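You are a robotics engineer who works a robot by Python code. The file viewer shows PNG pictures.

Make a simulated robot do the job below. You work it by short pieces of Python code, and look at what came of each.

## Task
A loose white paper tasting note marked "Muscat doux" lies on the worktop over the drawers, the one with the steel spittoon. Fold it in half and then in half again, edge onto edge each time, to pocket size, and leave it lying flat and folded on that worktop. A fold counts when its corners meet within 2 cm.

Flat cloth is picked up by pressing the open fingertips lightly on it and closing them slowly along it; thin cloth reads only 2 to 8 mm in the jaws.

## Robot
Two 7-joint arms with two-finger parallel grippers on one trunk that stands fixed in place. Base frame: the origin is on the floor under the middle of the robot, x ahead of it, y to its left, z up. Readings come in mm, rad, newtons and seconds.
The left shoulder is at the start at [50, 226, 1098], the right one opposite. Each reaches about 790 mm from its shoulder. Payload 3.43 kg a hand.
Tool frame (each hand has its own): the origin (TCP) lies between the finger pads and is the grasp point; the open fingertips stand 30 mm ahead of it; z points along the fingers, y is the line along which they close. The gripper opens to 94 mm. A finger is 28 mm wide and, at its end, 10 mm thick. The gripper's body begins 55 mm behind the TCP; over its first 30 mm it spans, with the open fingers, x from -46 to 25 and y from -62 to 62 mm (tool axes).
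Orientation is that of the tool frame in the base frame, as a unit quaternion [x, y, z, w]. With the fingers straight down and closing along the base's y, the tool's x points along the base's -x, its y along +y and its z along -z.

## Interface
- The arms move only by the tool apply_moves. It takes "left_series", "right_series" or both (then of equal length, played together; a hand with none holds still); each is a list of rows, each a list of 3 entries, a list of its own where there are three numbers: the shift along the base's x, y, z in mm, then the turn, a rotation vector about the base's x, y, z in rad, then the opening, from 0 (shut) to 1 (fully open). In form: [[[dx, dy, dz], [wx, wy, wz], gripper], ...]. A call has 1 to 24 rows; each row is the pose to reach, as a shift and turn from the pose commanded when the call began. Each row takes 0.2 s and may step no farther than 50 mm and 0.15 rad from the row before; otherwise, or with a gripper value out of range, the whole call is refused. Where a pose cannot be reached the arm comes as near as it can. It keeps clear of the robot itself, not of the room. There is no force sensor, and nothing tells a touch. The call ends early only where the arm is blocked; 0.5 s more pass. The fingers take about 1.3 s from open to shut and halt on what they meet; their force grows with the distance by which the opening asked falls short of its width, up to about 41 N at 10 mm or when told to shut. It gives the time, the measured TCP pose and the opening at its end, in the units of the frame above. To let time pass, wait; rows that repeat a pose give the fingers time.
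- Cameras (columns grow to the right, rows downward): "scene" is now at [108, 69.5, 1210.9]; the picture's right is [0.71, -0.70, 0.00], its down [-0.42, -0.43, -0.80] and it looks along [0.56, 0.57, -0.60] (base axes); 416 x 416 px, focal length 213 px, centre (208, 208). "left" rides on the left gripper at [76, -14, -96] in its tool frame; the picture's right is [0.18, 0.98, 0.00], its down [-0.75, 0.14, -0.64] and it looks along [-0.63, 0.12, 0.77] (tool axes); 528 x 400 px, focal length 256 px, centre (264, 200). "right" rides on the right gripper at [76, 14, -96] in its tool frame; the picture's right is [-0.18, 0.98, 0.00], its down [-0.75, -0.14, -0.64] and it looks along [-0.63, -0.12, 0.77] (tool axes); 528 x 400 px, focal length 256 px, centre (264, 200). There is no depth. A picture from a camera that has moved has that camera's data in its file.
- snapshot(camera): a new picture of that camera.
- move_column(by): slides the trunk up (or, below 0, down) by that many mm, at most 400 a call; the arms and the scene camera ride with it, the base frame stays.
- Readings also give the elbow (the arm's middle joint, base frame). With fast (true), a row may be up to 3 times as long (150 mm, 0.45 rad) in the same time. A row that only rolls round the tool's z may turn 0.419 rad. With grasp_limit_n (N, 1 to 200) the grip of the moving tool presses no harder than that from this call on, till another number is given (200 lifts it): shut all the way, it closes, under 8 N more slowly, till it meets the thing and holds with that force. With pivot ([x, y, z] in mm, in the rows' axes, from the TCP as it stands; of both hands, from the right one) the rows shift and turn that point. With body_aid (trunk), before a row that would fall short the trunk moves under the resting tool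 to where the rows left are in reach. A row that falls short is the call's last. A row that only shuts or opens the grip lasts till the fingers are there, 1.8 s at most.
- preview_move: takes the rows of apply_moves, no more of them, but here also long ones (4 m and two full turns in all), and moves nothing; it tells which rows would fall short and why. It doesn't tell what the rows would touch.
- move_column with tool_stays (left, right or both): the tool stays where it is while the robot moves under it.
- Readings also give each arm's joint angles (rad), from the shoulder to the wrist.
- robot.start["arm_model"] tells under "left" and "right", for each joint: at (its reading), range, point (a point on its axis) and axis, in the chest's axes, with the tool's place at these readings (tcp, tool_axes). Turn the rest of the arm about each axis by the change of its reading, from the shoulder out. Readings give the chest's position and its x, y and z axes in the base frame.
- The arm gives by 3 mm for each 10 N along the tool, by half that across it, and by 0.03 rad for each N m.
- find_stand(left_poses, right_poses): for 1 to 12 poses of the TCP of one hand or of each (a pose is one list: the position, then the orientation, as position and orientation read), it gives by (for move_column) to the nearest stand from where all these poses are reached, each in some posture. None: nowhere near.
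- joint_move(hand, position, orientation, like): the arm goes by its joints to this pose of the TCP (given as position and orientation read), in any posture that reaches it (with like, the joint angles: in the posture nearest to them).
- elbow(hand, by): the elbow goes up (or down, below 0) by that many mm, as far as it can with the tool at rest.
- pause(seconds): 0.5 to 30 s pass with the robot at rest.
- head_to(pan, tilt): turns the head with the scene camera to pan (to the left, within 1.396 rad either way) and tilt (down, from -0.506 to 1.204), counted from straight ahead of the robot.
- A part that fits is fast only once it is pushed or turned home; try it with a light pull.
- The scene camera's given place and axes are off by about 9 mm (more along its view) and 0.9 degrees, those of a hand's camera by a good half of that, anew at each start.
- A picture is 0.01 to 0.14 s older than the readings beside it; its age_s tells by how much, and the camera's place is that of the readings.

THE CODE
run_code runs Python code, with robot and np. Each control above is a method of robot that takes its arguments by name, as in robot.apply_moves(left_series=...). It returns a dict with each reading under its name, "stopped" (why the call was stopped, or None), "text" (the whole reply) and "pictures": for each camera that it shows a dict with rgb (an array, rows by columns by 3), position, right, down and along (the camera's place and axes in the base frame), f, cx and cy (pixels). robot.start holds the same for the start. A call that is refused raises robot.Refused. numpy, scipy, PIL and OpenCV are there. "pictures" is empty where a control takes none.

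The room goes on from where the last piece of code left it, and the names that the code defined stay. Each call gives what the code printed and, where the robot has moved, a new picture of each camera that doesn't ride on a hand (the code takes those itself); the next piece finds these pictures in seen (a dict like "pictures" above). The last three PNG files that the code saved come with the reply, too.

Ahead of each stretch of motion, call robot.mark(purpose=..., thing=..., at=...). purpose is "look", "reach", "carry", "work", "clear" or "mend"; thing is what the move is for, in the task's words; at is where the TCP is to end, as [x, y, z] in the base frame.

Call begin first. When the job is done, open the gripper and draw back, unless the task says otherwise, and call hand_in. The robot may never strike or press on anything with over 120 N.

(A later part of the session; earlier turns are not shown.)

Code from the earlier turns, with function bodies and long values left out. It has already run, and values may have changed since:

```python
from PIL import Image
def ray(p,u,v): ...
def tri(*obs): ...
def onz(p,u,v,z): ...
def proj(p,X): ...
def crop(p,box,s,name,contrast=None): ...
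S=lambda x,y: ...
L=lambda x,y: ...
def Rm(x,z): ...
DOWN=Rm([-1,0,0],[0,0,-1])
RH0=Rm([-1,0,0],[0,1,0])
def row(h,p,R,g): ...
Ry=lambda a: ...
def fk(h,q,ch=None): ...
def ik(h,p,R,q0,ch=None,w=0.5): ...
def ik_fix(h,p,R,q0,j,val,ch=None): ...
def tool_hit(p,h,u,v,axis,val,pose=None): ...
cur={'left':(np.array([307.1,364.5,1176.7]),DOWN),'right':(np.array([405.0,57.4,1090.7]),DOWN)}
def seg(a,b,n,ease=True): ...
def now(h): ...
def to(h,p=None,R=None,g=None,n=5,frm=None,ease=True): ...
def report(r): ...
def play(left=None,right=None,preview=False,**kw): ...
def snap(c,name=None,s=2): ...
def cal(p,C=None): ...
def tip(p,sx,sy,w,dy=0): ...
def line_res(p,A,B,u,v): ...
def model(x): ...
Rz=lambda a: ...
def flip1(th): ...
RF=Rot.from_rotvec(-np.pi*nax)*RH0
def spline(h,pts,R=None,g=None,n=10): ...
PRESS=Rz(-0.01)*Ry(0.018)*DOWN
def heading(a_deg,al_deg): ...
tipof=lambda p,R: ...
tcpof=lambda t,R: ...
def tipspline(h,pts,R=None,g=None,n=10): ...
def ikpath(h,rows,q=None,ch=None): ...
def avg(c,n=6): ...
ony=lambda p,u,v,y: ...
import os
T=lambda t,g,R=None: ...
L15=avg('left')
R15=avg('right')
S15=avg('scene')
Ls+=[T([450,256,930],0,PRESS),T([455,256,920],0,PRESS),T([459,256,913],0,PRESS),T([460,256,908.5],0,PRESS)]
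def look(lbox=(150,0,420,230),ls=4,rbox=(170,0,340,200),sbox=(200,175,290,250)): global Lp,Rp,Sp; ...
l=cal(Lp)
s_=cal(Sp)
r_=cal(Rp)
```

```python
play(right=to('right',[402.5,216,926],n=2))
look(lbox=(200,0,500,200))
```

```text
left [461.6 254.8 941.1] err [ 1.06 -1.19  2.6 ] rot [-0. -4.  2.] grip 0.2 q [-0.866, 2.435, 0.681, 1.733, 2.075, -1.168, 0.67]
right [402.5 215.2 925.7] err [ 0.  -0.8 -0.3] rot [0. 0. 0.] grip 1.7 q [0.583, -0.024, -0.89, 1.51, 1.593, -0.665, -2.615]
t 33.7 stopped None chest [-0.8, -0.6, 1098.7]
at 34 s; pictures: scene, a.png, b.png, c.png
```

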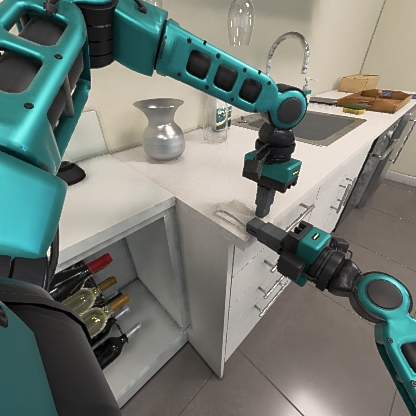

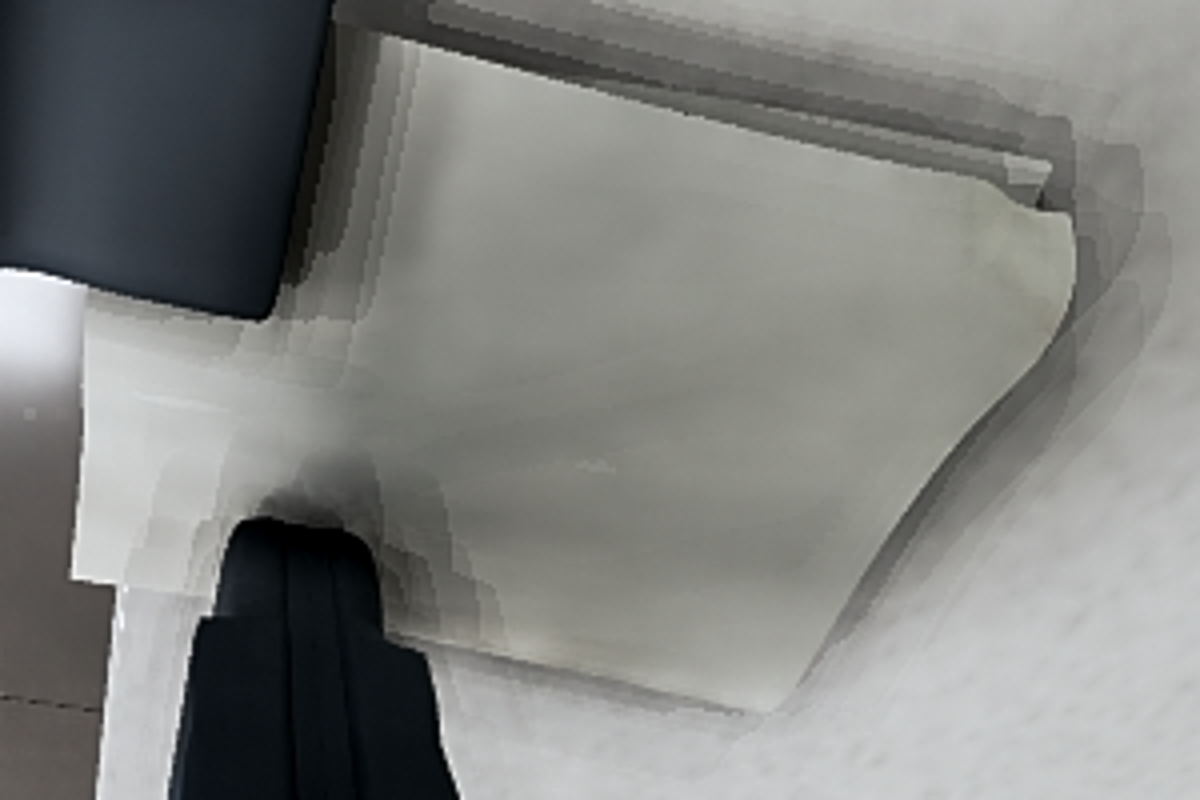

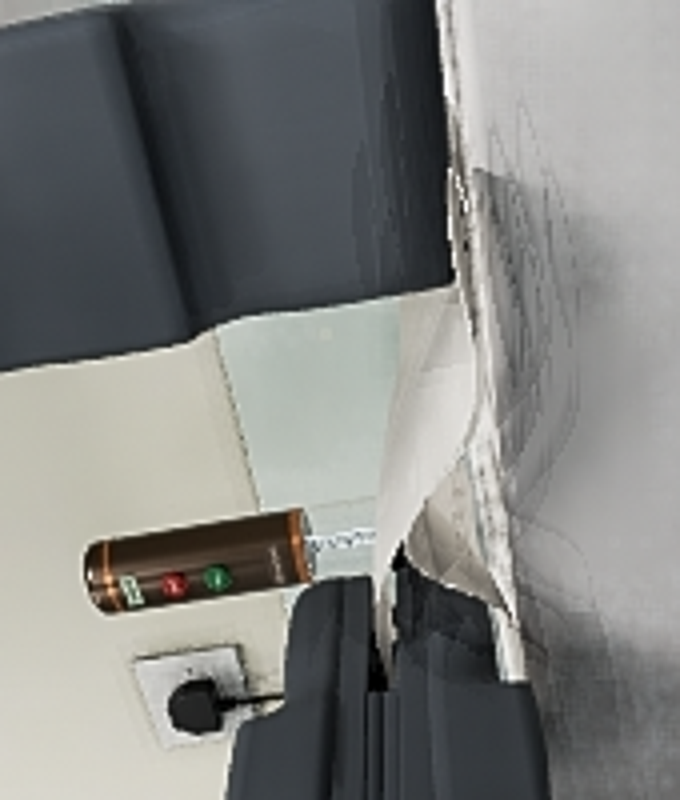

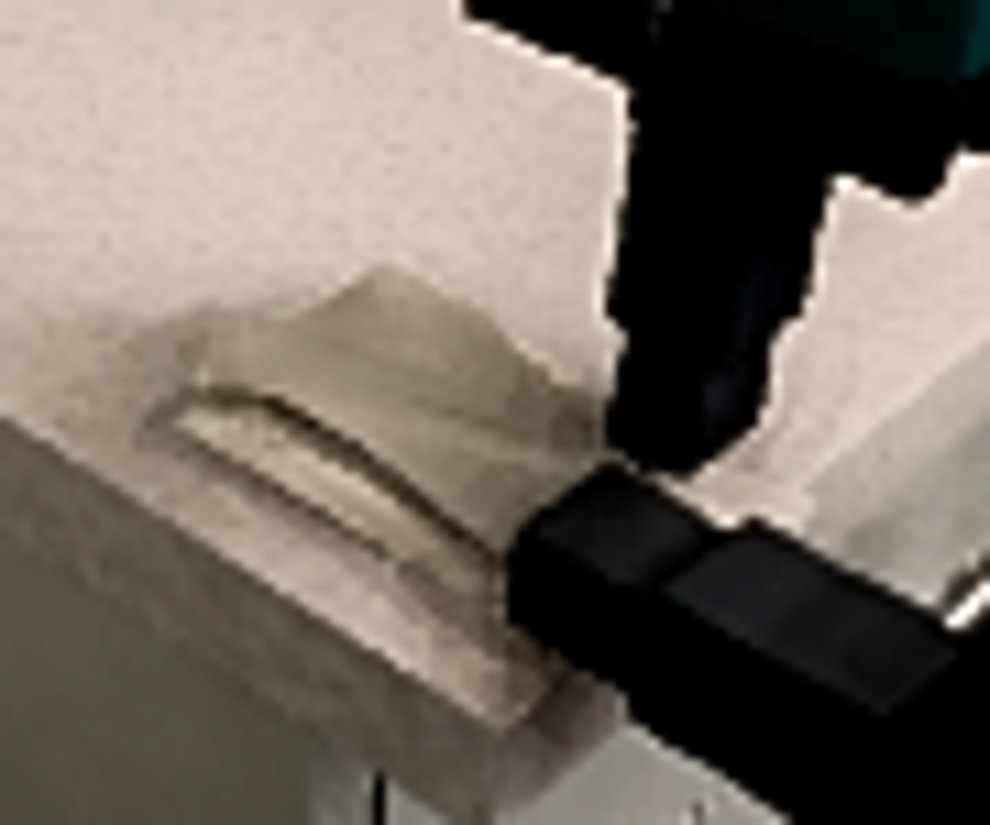

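```python
Ls=[T([460,257,917],0,PRESS),T([459,266,928],0,PRESS),T([457,281,930],0,PRESS)]
Rs=[now('right')]+to('right',[402.5,216,931],n=2)
play(Ls,Rs)
look(lbox=(150,0,450,200))
```

```text
left [458.7 280.8 957.5] err [ 1.16 -0.19 -2.5 ] rot [-2. -4.  2.] grip 0.2 q [-0.806, 2.368, 0.661, 1.733, 2.077, -1.225, 0.611]
right [402.1 216.6 932.1] err [-0.4  0.6  1.1] rot [ 1. -0.  0.] grip 1.7 q [0.595, -0.024, -0.892, 1.518, 1.583, -0.663, -2.587]
t 34.7 stopped None chest [-0.2, -0.3, 1098.8]
at 35 s; pictures: scene, a.png, b.png, c.png
```

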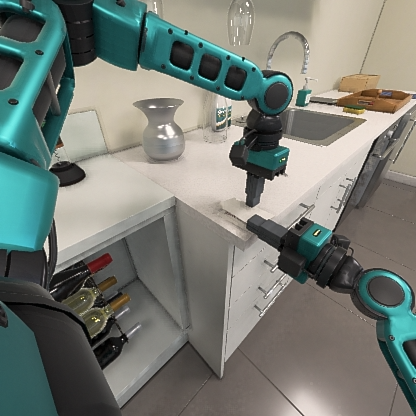

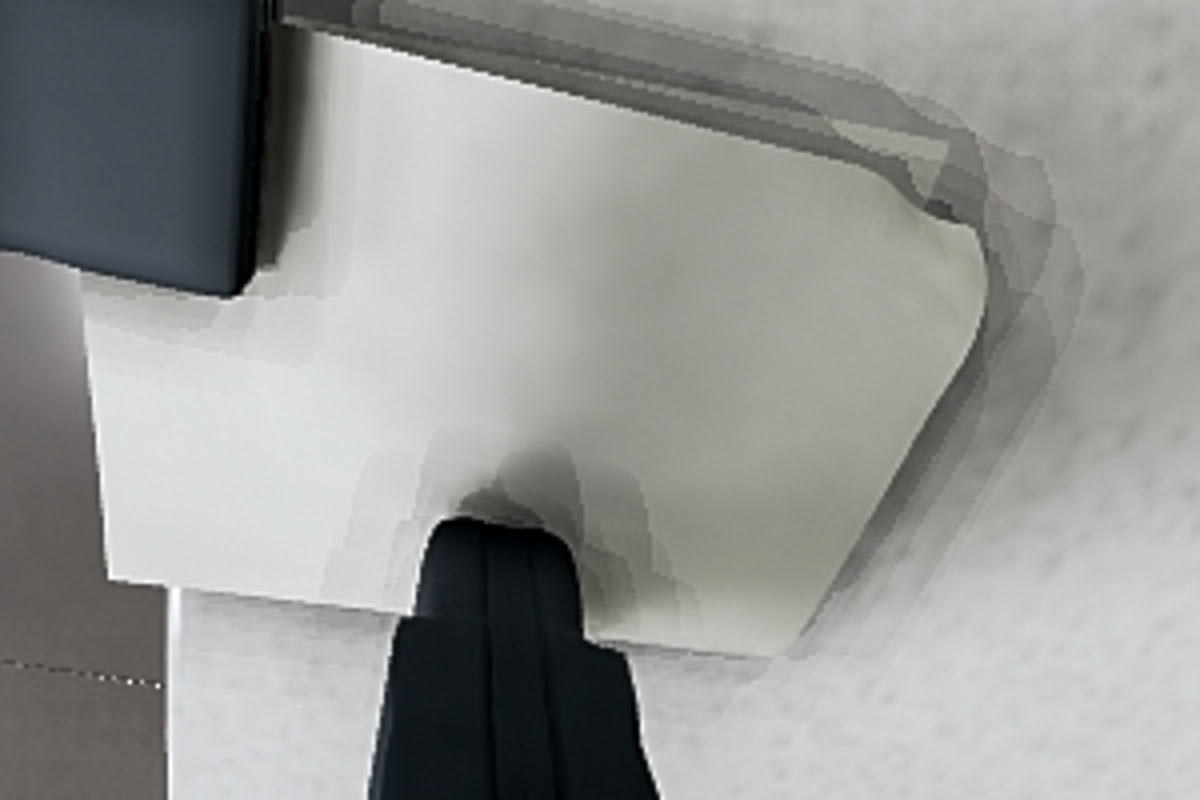

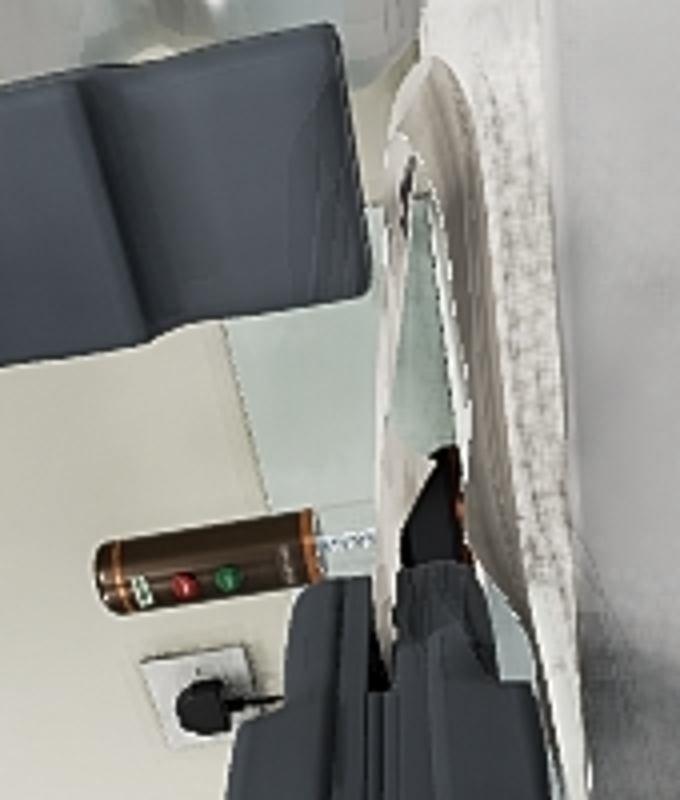

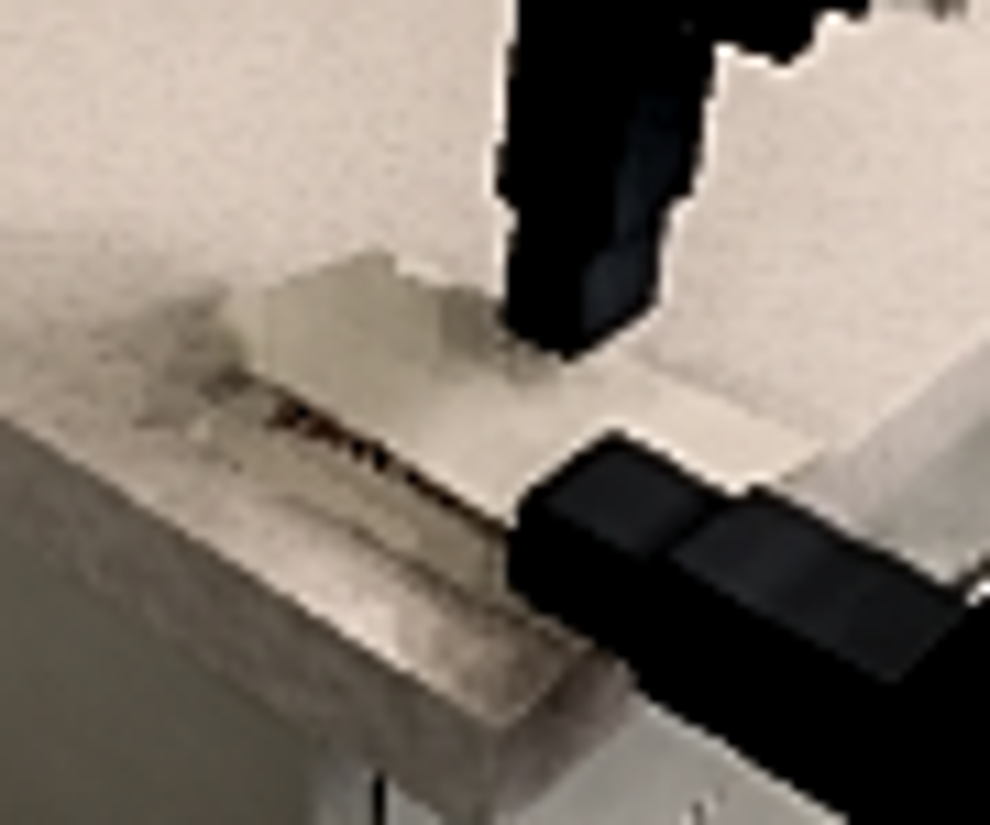

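```python
def dab(x,y,up=921,R=None,z=907.5,g=0):
    R=R or PRESS
    return [T([x-1.5,y,915],g,R),T([x,y,z],g,R),T([x,y,z],g,R),T([x,y+3,up-3],g,R)]
Rs=to('right',[402.5,216,927.5],Ry(0.18)*RF,n=2)
Ls=[T([458,281,924],0,PRESS)]+dab(461,281)+[T([459,301,923],0,PRESS)]+dab(461,303)+[T([459,321,923],0,PRESS)]+dab(461,323)[:3]
play(Ls,Rs)
look(lbox=(60,0,360,200))
```

```text
left [461.2 322.1 940.5] err [-0.34 -0.89  3.  ] rot [-0. -4.  4.] grip 0.2 q [-0.826, 2.295, 0.613, 1.688, 2.035, -1.216, 0.513]
right [402.1 215.2 927.3] err [-0.4 -0.8 -0.2] rot [ 0. -7. -3.] grip 1.7 q [0.6, -0.014, -0.908, 1.515, 1.595, -0.648, -2.421]
t 37.6 stopped None chest [-1.1, -0.6, 1098.8]
at 38 s; pictures: scene, a.png, b.png, c.png
```

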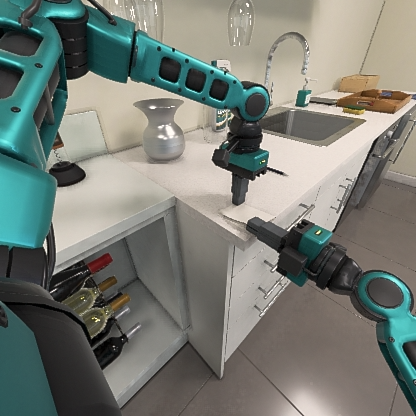

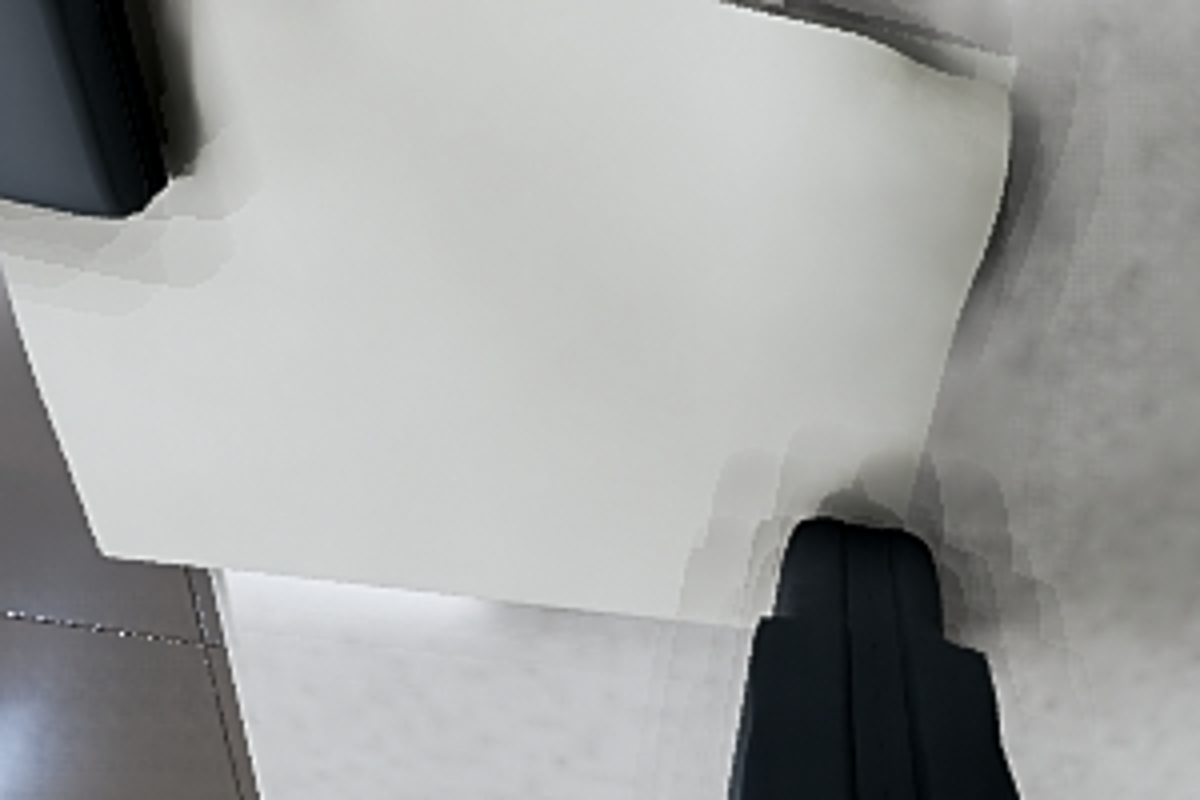

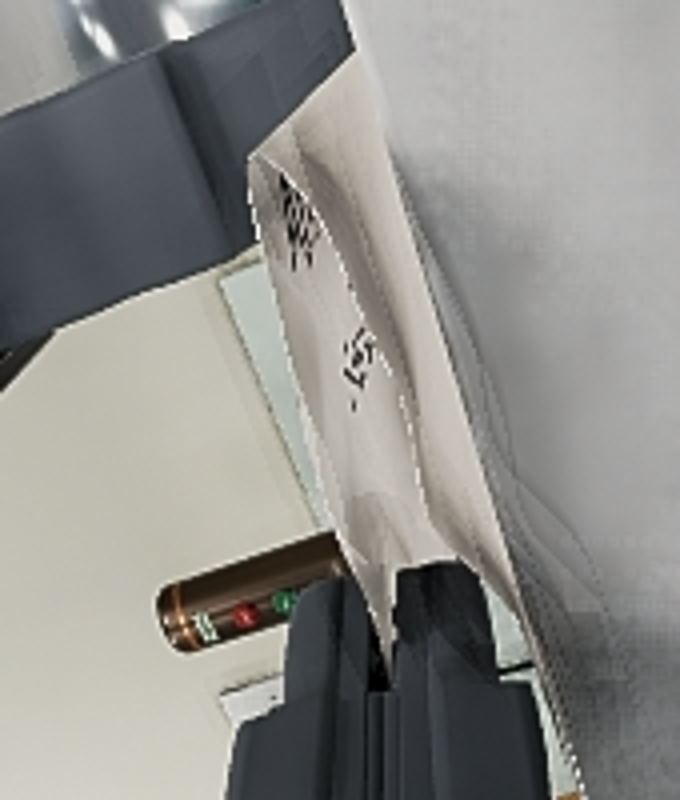

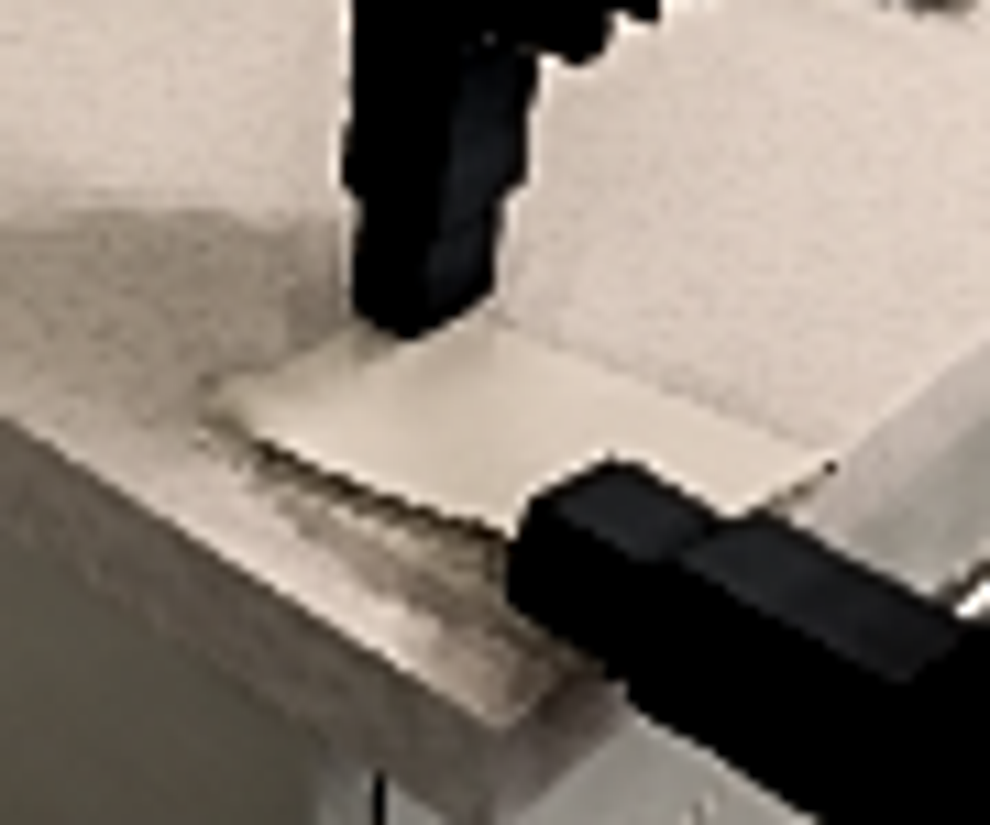

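```python
robot.mark(purpose='clear',thing='tasting note',at=[402,170,928])
Rs=[(np.array([402.5,216,928.5]),cur['right'][1],0.07),(np.array([402.5,216,929.]),cur['right'][1],0.07)]
Rs+=to('right',[402,170,928],RF,0.07,n=5,frm=Rs[-1])
play(right=Rs)
look(lbox=(60,0,360,200),rbox=(170,0,340,200))
```

```text
left [461.3 322.  940.5] err [-0.24 -0.99  3.  ] rot [-0. -4.  4.] grip 0.2 q [-0.826, 2.295, 0.614, 1.688, 2.035, -1.216, 0.513]
right [401.  170.4 928.3] err [-1.   0.4  0.3] rot [-3.  0.  0.] grip 7.2 q [0.559, 0.099, -0.857, 1.635, 1.632, -0.696, -2.585]
t 39.9 stopped None chest [-1.0, -0.6, 1098.5]
at 40 s; pictures: scene, a.png, b.png, c.png
```

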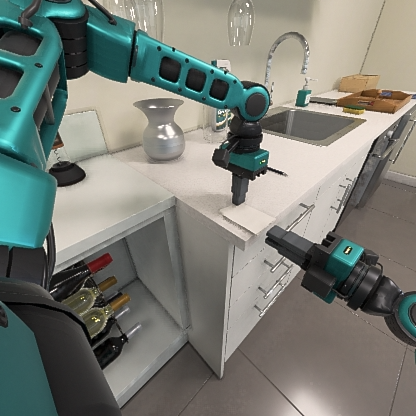

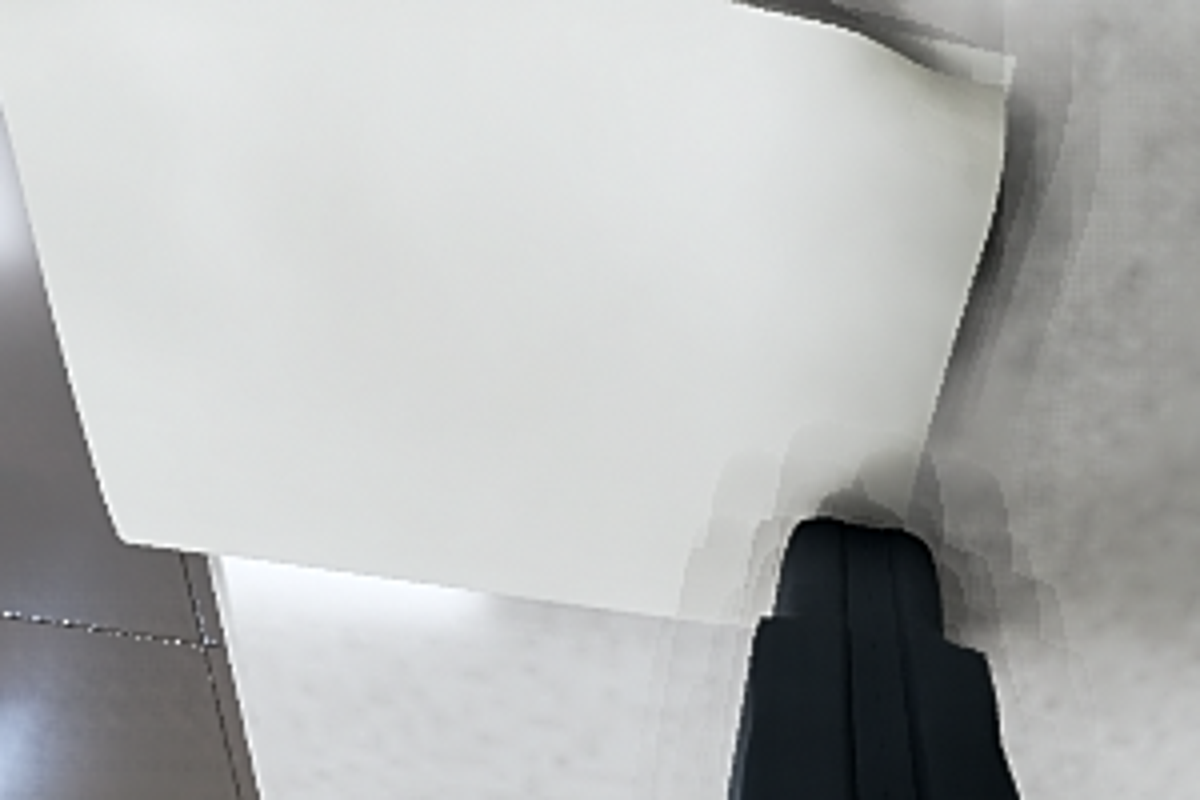

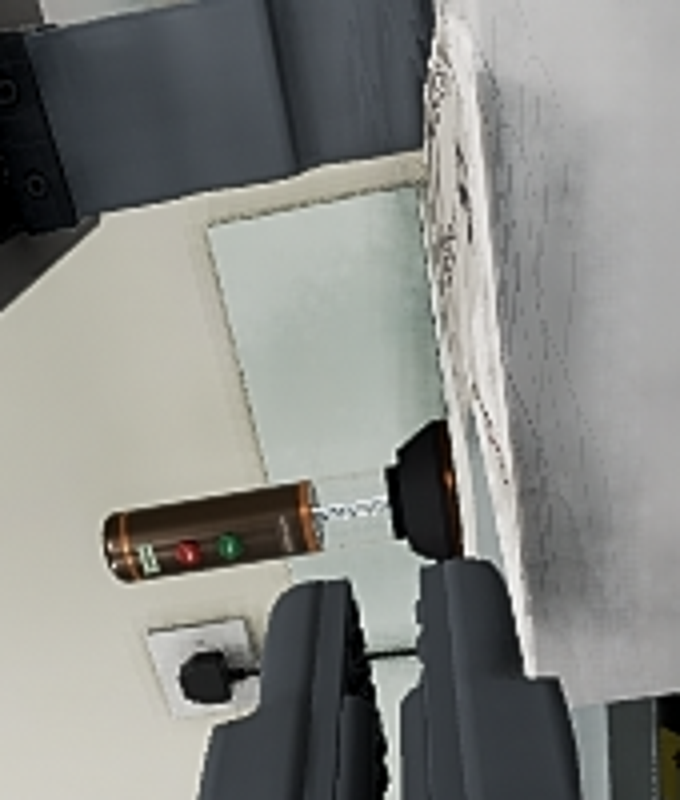

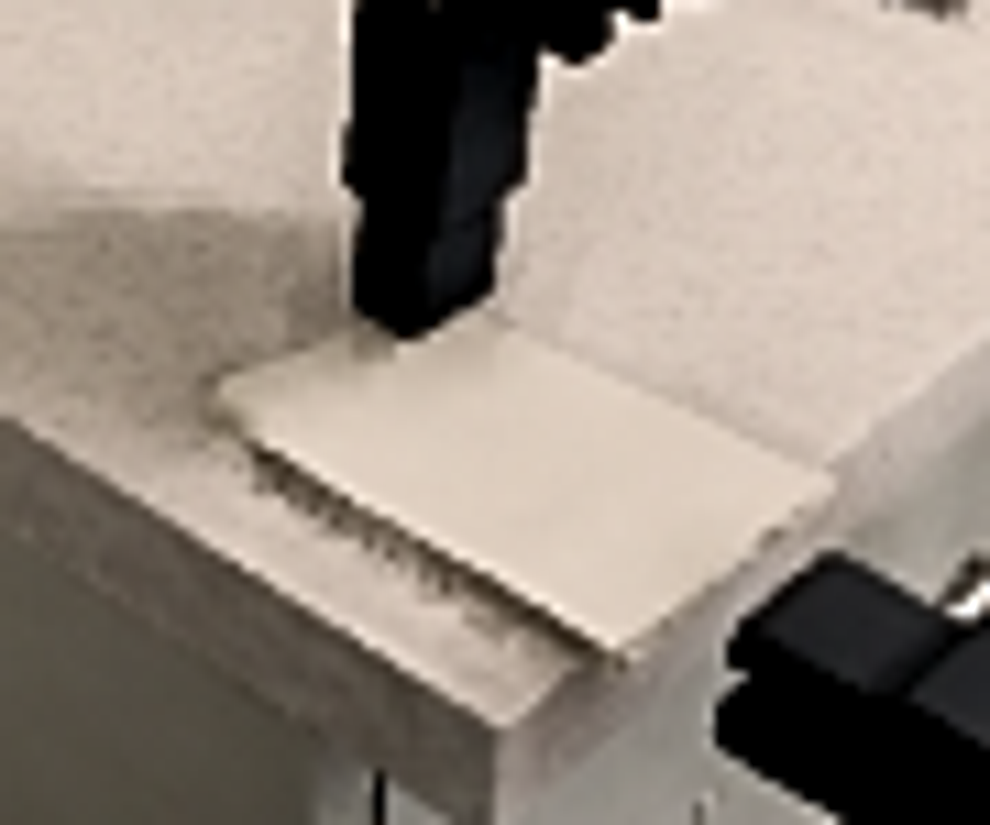

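```python
l=cal(Lp);s_=cal(Sp);r_=cal(Rp)
print('crease front',tri((l,60+122/4,542/4),(s_,200+835/11,175+483/11)),onz(l,60+122/4,542/4,912))
print('crease at finger',onz(l,60+755/4,625/4,911))
print('far low',onz(l,60+1015/4,57/4,910.5),'far up',onz(l,60+1003/4,88/4,911))
print('far side',onz(l,60+915/4,480/4,911))
print('near up',[onz(s_,200+622/11,175+650/11,z) for z in(911,915,918)],'near low',onz(s_,200+615/11,175+670/11,910.5))
print('front edge up',[onz(l,60+2/4,110/4,z) for z in(911,917)])
Image.fromarray(Rp['rgb'].astype(np.uint8)).resize((1056,800),Image.LANCZOS).save('a.png')
```

```text
crease front (array([461.86, 223.65, 916.14]), [0.5, 0.5]) [464.84 220.69 912.  ]
crease at finger [464.04 309.14 911.  ]
far low [391.04 327.43 910.5 ] far up [393.89 326.85 911.  ]
far side [438.31 327.59 911.  ]
near up [array([398.59, 228.36, 911.  ]), array([394.74, 226.24, 915.  ]), array([391.86, 224.65, 918.  ])] near low [393.9 226.5 910.5]
front edge up [array([414.38, 219.85, 911.  ]), array([413.17, 223.54, 917.  ])]
at 40 s; pictures: a.png
```

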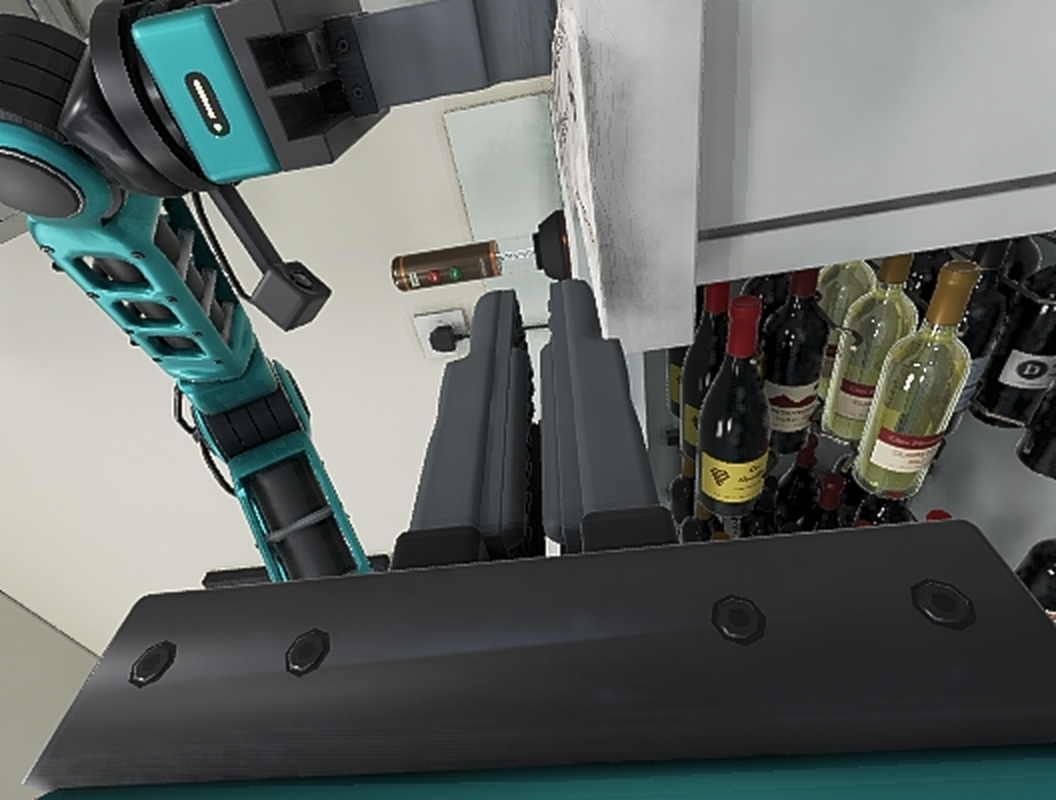

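```python
FLAT=Rz(0.0)*DOWN
RM=Rz(-np.pi/2)*DOWN
Ls=[T([461,323,917],0,PRESS)]
a=(tcpof([461,323,917],PRESS),PRESS,0.0)
mid=seg(a,(tcpof([447,276,922],RM),RM,0.0),11,ease=False)
mid=[(p+[0,0,12*np.sin(np.pi*(i+1)/11)**0.7 if i<10 else 0],R,g) for i,(p,R,g) in enumerate(mid)]
Ls+=mid+[T([447,276,913],0,RM),T([447,276,908.5],0,RM)]
Rs=to('right',[409,158,914],RF,0.36,n=6)
robot.mark(purpose='reach',thing='tasting note',at=[447,276,939])
play(Ls,Rs)
look(lbox=(100,0,440,220),ls=3,sbox=(200,170,300,255))
```

```text
left [449.1 274.2 940.7] err [ 2.1 -1.8  2.2] rot [-1. -1. -3.] grip 0.2 q [-0.911, 2.279, 0.796, 1.805, 1.934, -1.258, -0.852]
right [409.7 158.  914. ] err [0.7 0.  0. ] rot [-1.  0.  0.] grip 34.4 q [0.532, 0.112, -0.824, 1.6, 1.693, -0.731, -2.679]
t 43.3 stopped None chest [-0.6, -0.4, 1098.5]
at 43 s; pictures: scene, a.png, b.png, c.png
```

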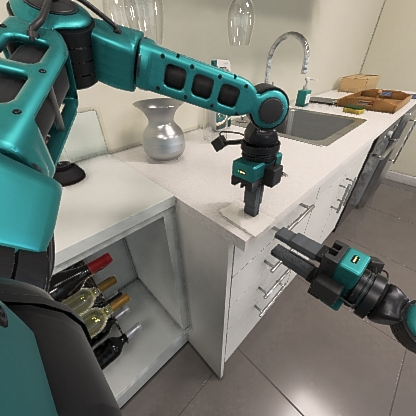

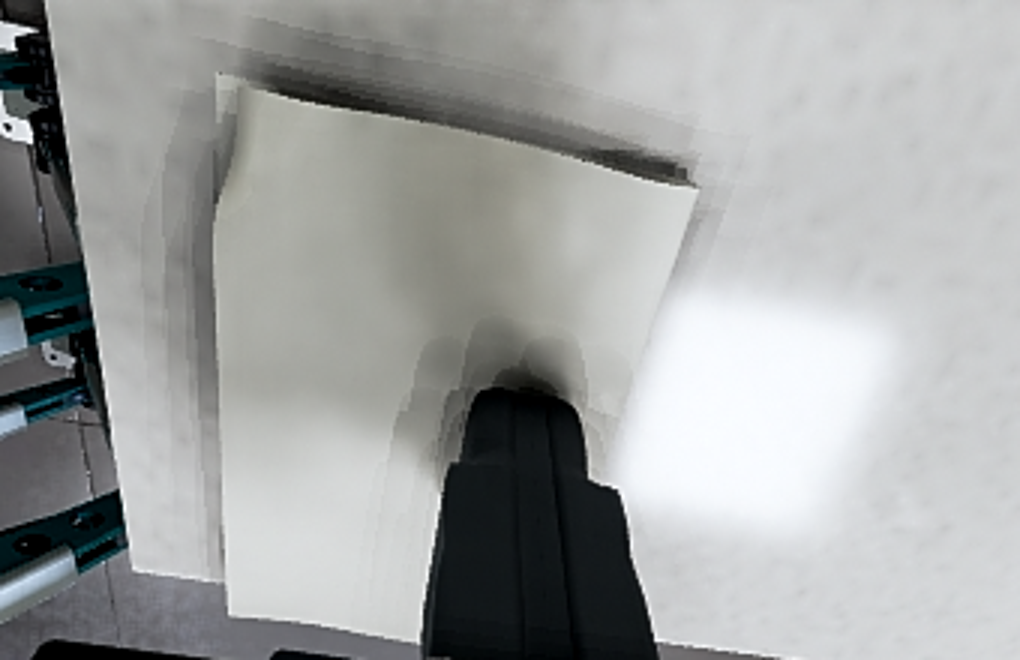

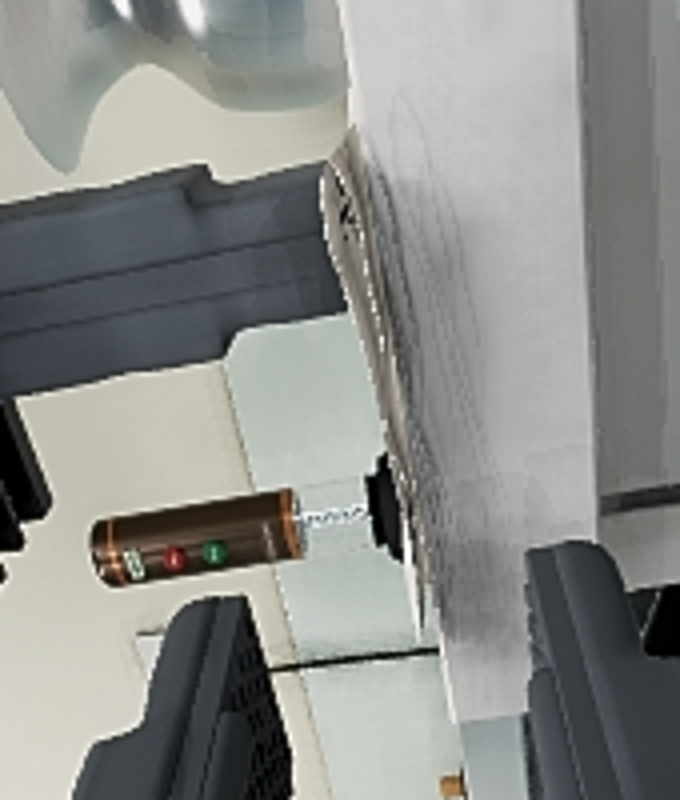

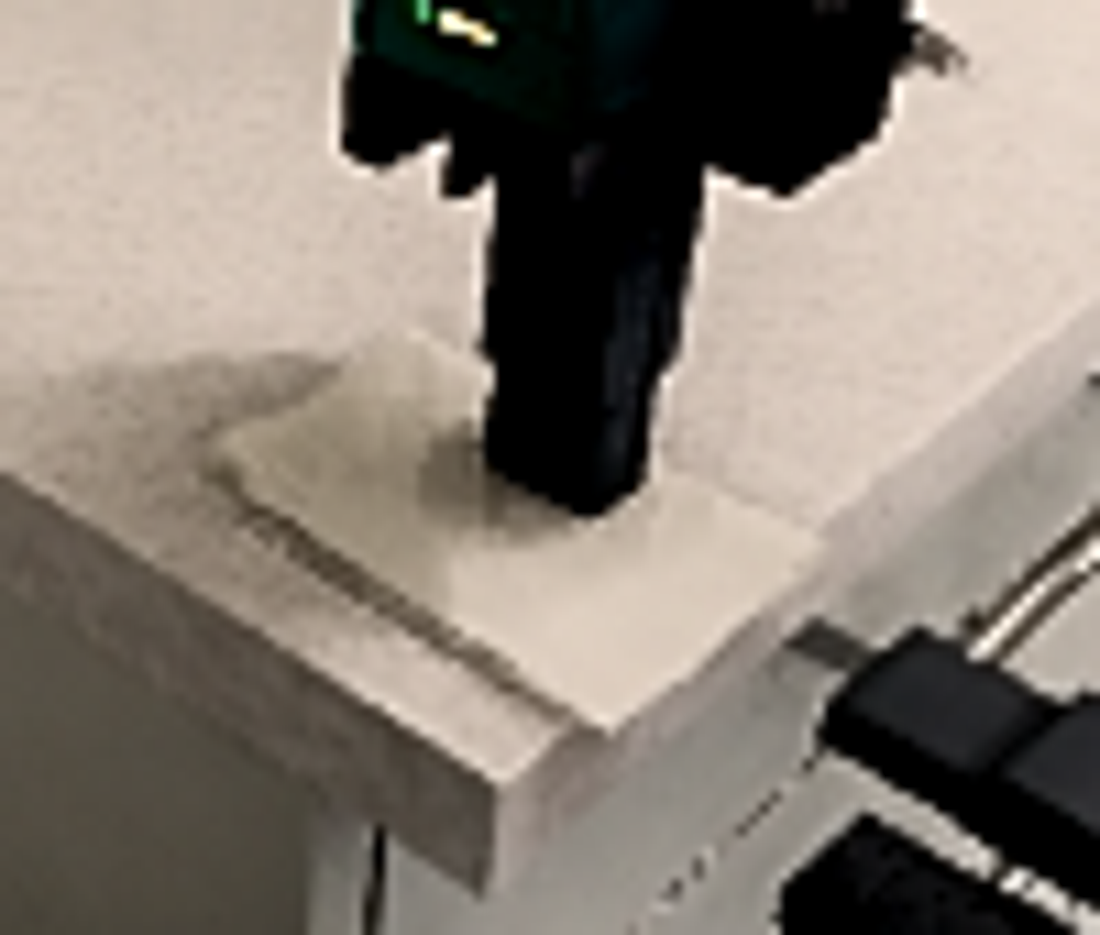

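```python
l=cal(Lp)
c1=onz(l,100+218/3,72/3,910.5);c2=onz(l,100+229/3,615/3,911);c3=onz(l,100+698/3,187/3,914)
print(c1,c2,c3)
ang=np.pi/2+np.arctan2(c1[0]-c2[0],c1[1]-c2[1]);print(np.degrees(ang))
tp=Lp['tp'];off=Rz(ang).apply(c1-tp)
goal=np.array([400,210.5,0])-off;goal[2]=938.7;print(goal)
RT=Rz(ang)*RM
a=now('left');rows=seg(a,(goal,RT,0.0),13)
robot.mark(purpose='carry',thing='tasting note',at=list(map(float,goal.round())))
play(rows)
look(lbox=(80,0,420,240),ls=3,sbox=(200,170,300,255))
```

```text
[393.08 330.77 910.5 ] [390.8  224.35 911.  ] [466.06 329.36 914.  ]
91.22521428743067
[455.36 267.72 938.7 ]
left [455.8 266.5 940.3] err [ 0.44 -1.22  1.6 ] rot [ 2. -2. -3.] grip 0.2 q [-0.822, 2.405, 0.634, 1.766, 2.063, -1.143, 0.684]
right [409.6 158.  914.2] err [0.6 0.  0.2] rot [-1.  0.  0.] grip 34.4 q [0.534, 0.113, -0.824, 1.602, 1.691, -0.731, -2.674]
t 46.2 stopped None chest [-0.5, 0.1, 1095.7]
at 46 s; pictures: scene, a.png, b.png, c.png
```

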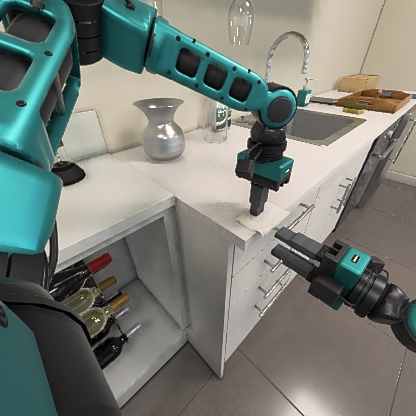

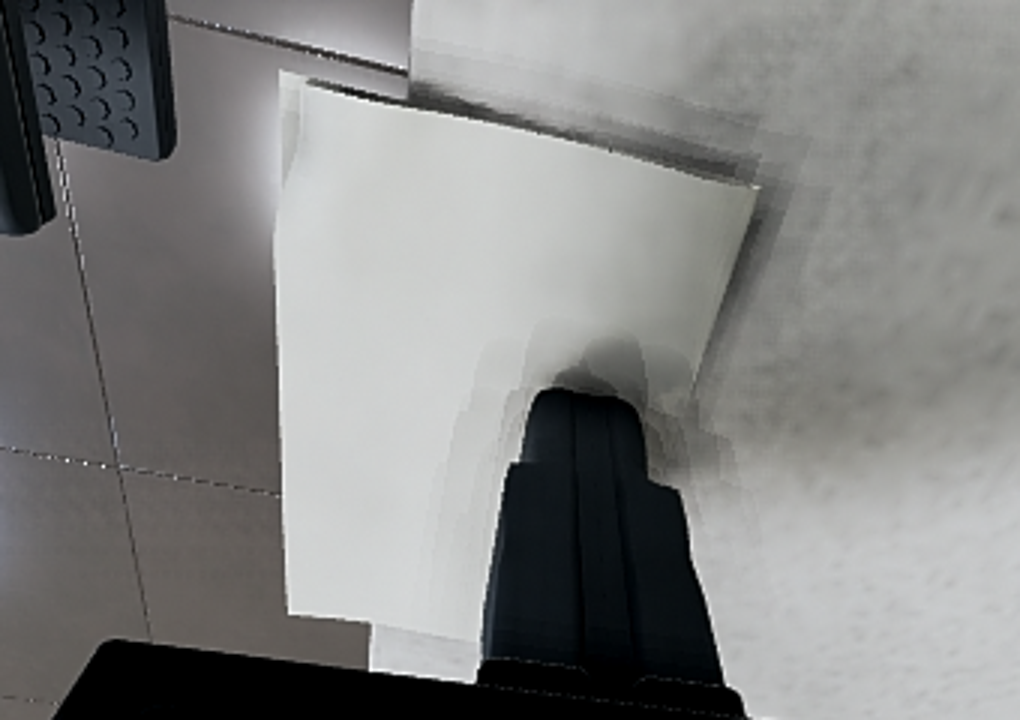

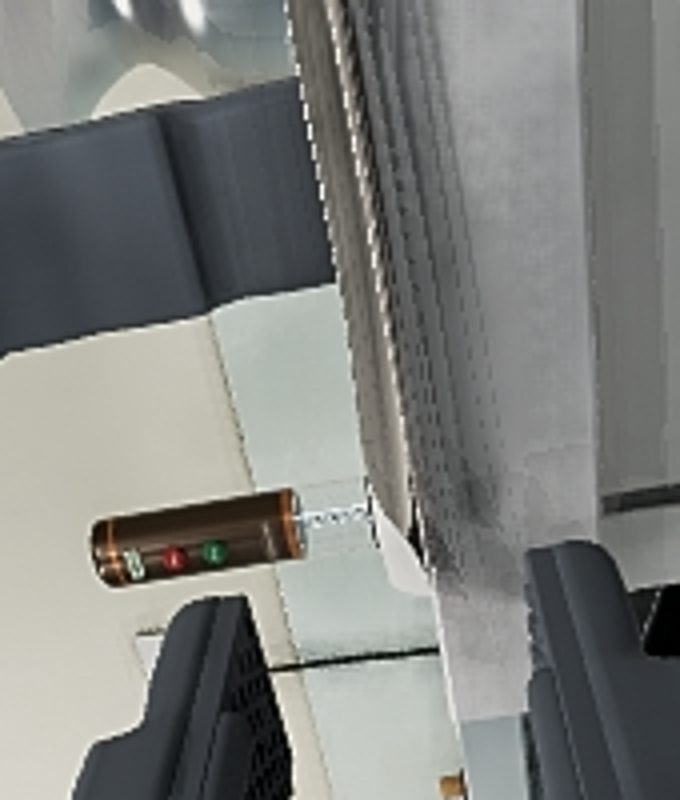

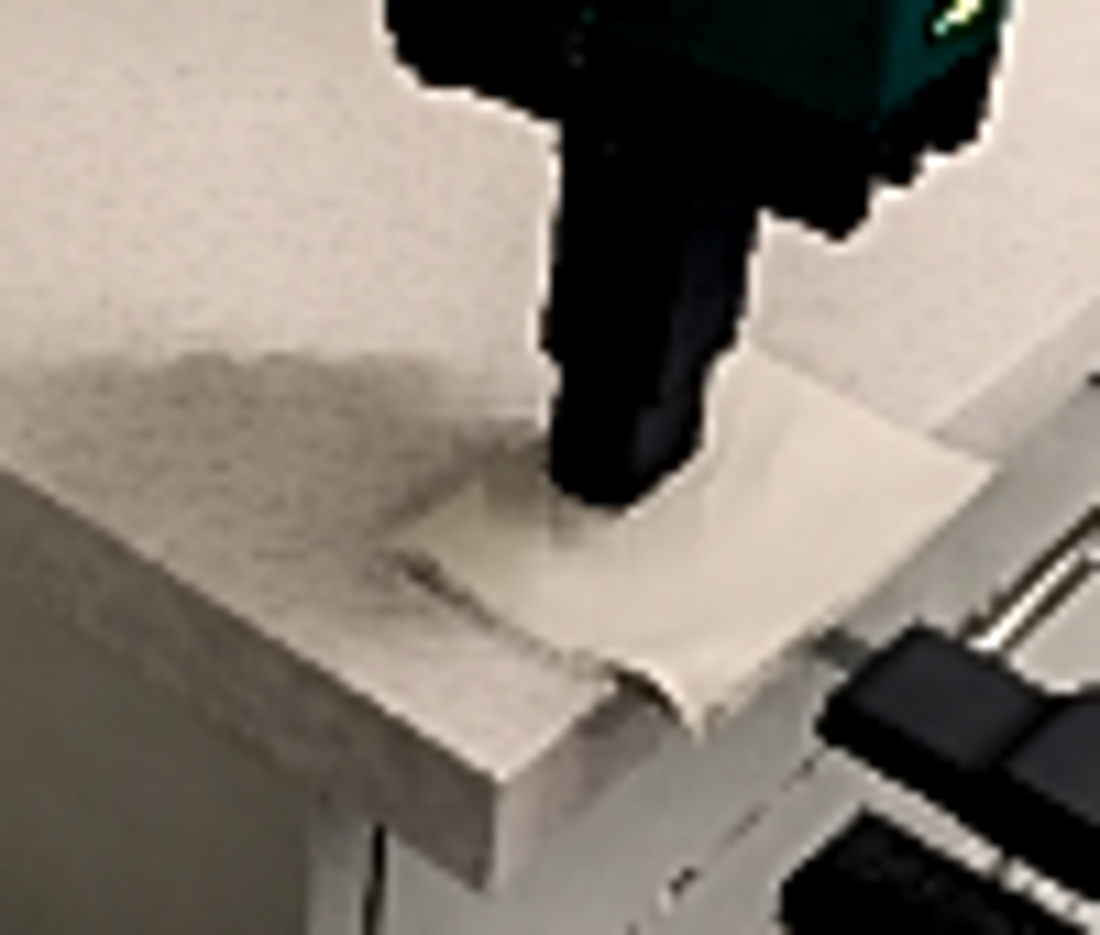

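```python
l=cal(Lp)
c1=onz(l,80+279/3,70/3,910.5);c2=onz(l,80+288/3,614/3,911);c3=onz(l,80+760/3,187/3,914)
print(c1,c2,c3)
RG=Ry(-np.pi)*RH0
gx=c1[0]+11
robot.mark(purpose='reach',thing='tasting note',at=[float(round(gx)),199,914])
Rs=to('right',[gx,199,914],RG,0.24,n=5)
play(right=Rs)
look(lbox=(80,0,420,240),ls=3,sbox=(200,170,300,255))
```

```text
[403.24 211.88 910.5 ] [510.1  211.42 911.  ] [403.27 285.13 914.  ]
left [455.8 266.5 940.3] err [ 0.44 -1.22  1.6 ] rot [ 2. -2. -3.] grip 0.2 q [-0.822, 2.405, 0.634, 1.768, 2.063, -1.143, 0.684]
right [414.9 199.3 913.6] err [ 0.66  0.3  -0.4 ] rot [ 4. -3.  3.] grip 22.6 q [0.579, -0.007, -0.846, 1.464, 1.684, -0.731, -2.719]
t 47.6 stopped None chest [-0.4, 0.1, 1095.7]
at 48 s; pictures: scene, a.png, b.png, c.png
```

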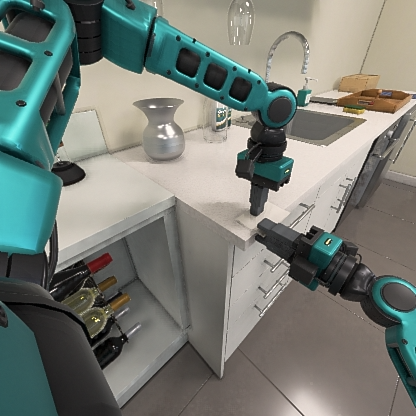

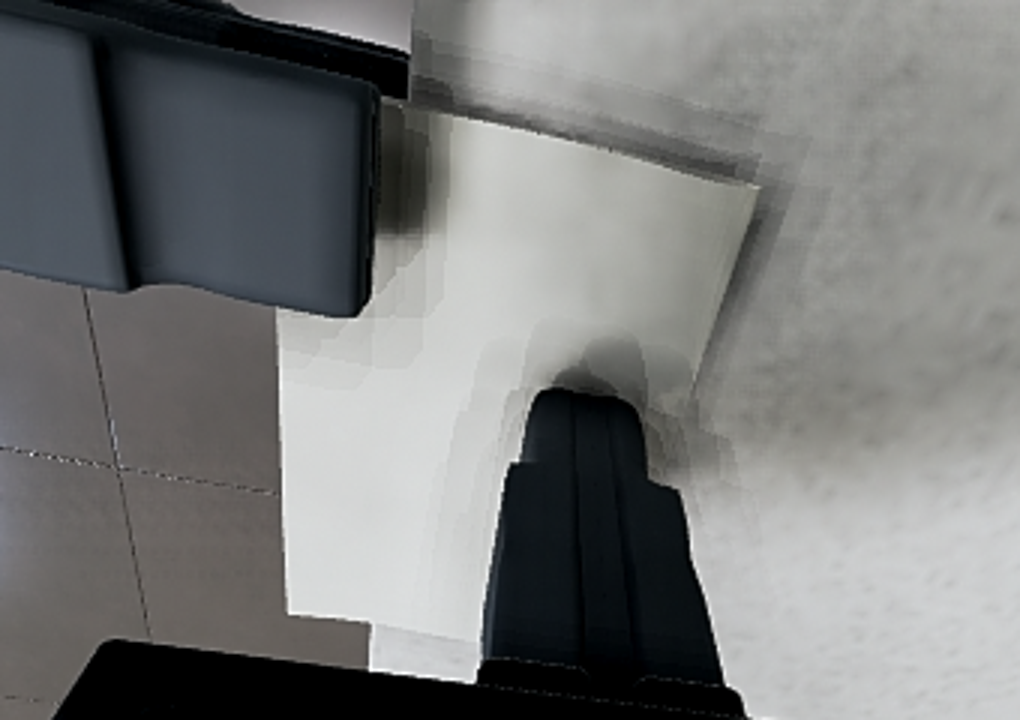

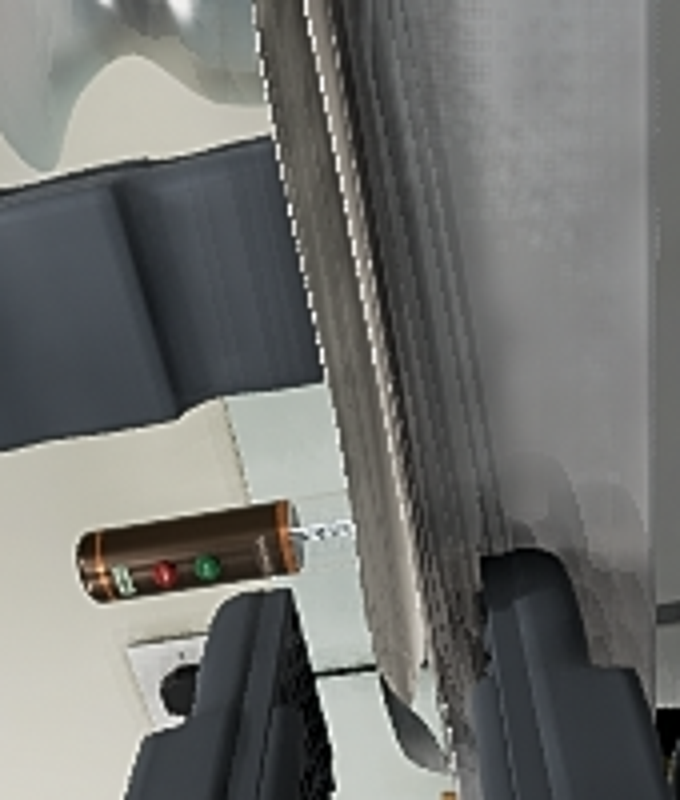

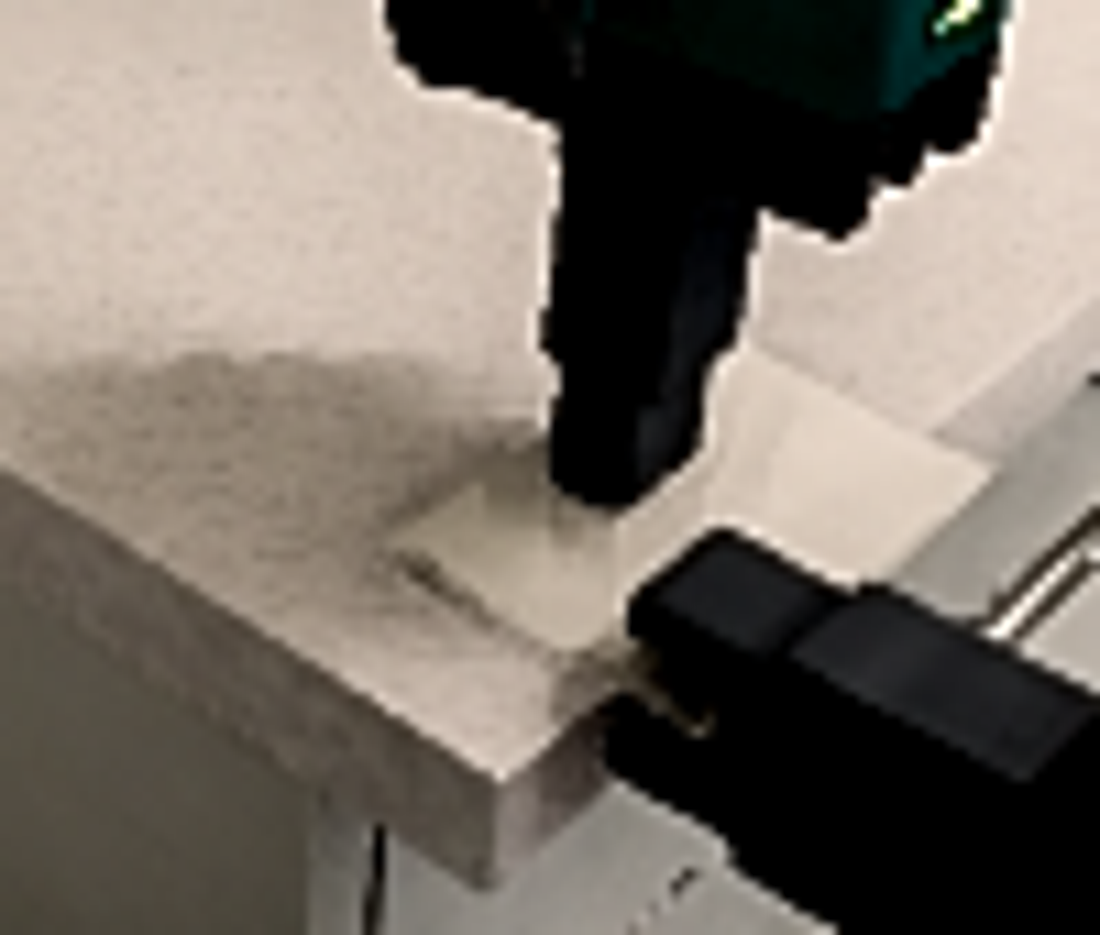

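```python
play(right=[(cur['right'][0],RG,0.0)],grasp_limit_n=20)
Rq=avg('right',3);crop(Rq,(220,60,320,220),6,'d.png',(20,255))
Sq=avg('scene',3);crop(Sq,(230,195,290,250),14,'e.png',(20,255))
for f in('right.png','scene.png'): os.remove(f)
```

```text
left [455.8 266.5 940.3] err [ 0.44 -1.22  1.6 ] rot [ 2. -2. -3.] grip 0.2 q [-0.822, 2.405, 0.634, 1.766, 2.063, -1.143, 0.684]
right [414.7 199.3 913.3] err [ 0.46  0.3  -0.7 ] rot [0. 1. 4.] grip 1.7 q [0.581, -0.007, -0.848, 1.466, 1.682, -0.731, -2.714]
t 49.3 stopped None chest [-0.4, 0.2, 1095.7]
at 49 s; pictures: scene, d.png, e.png
```

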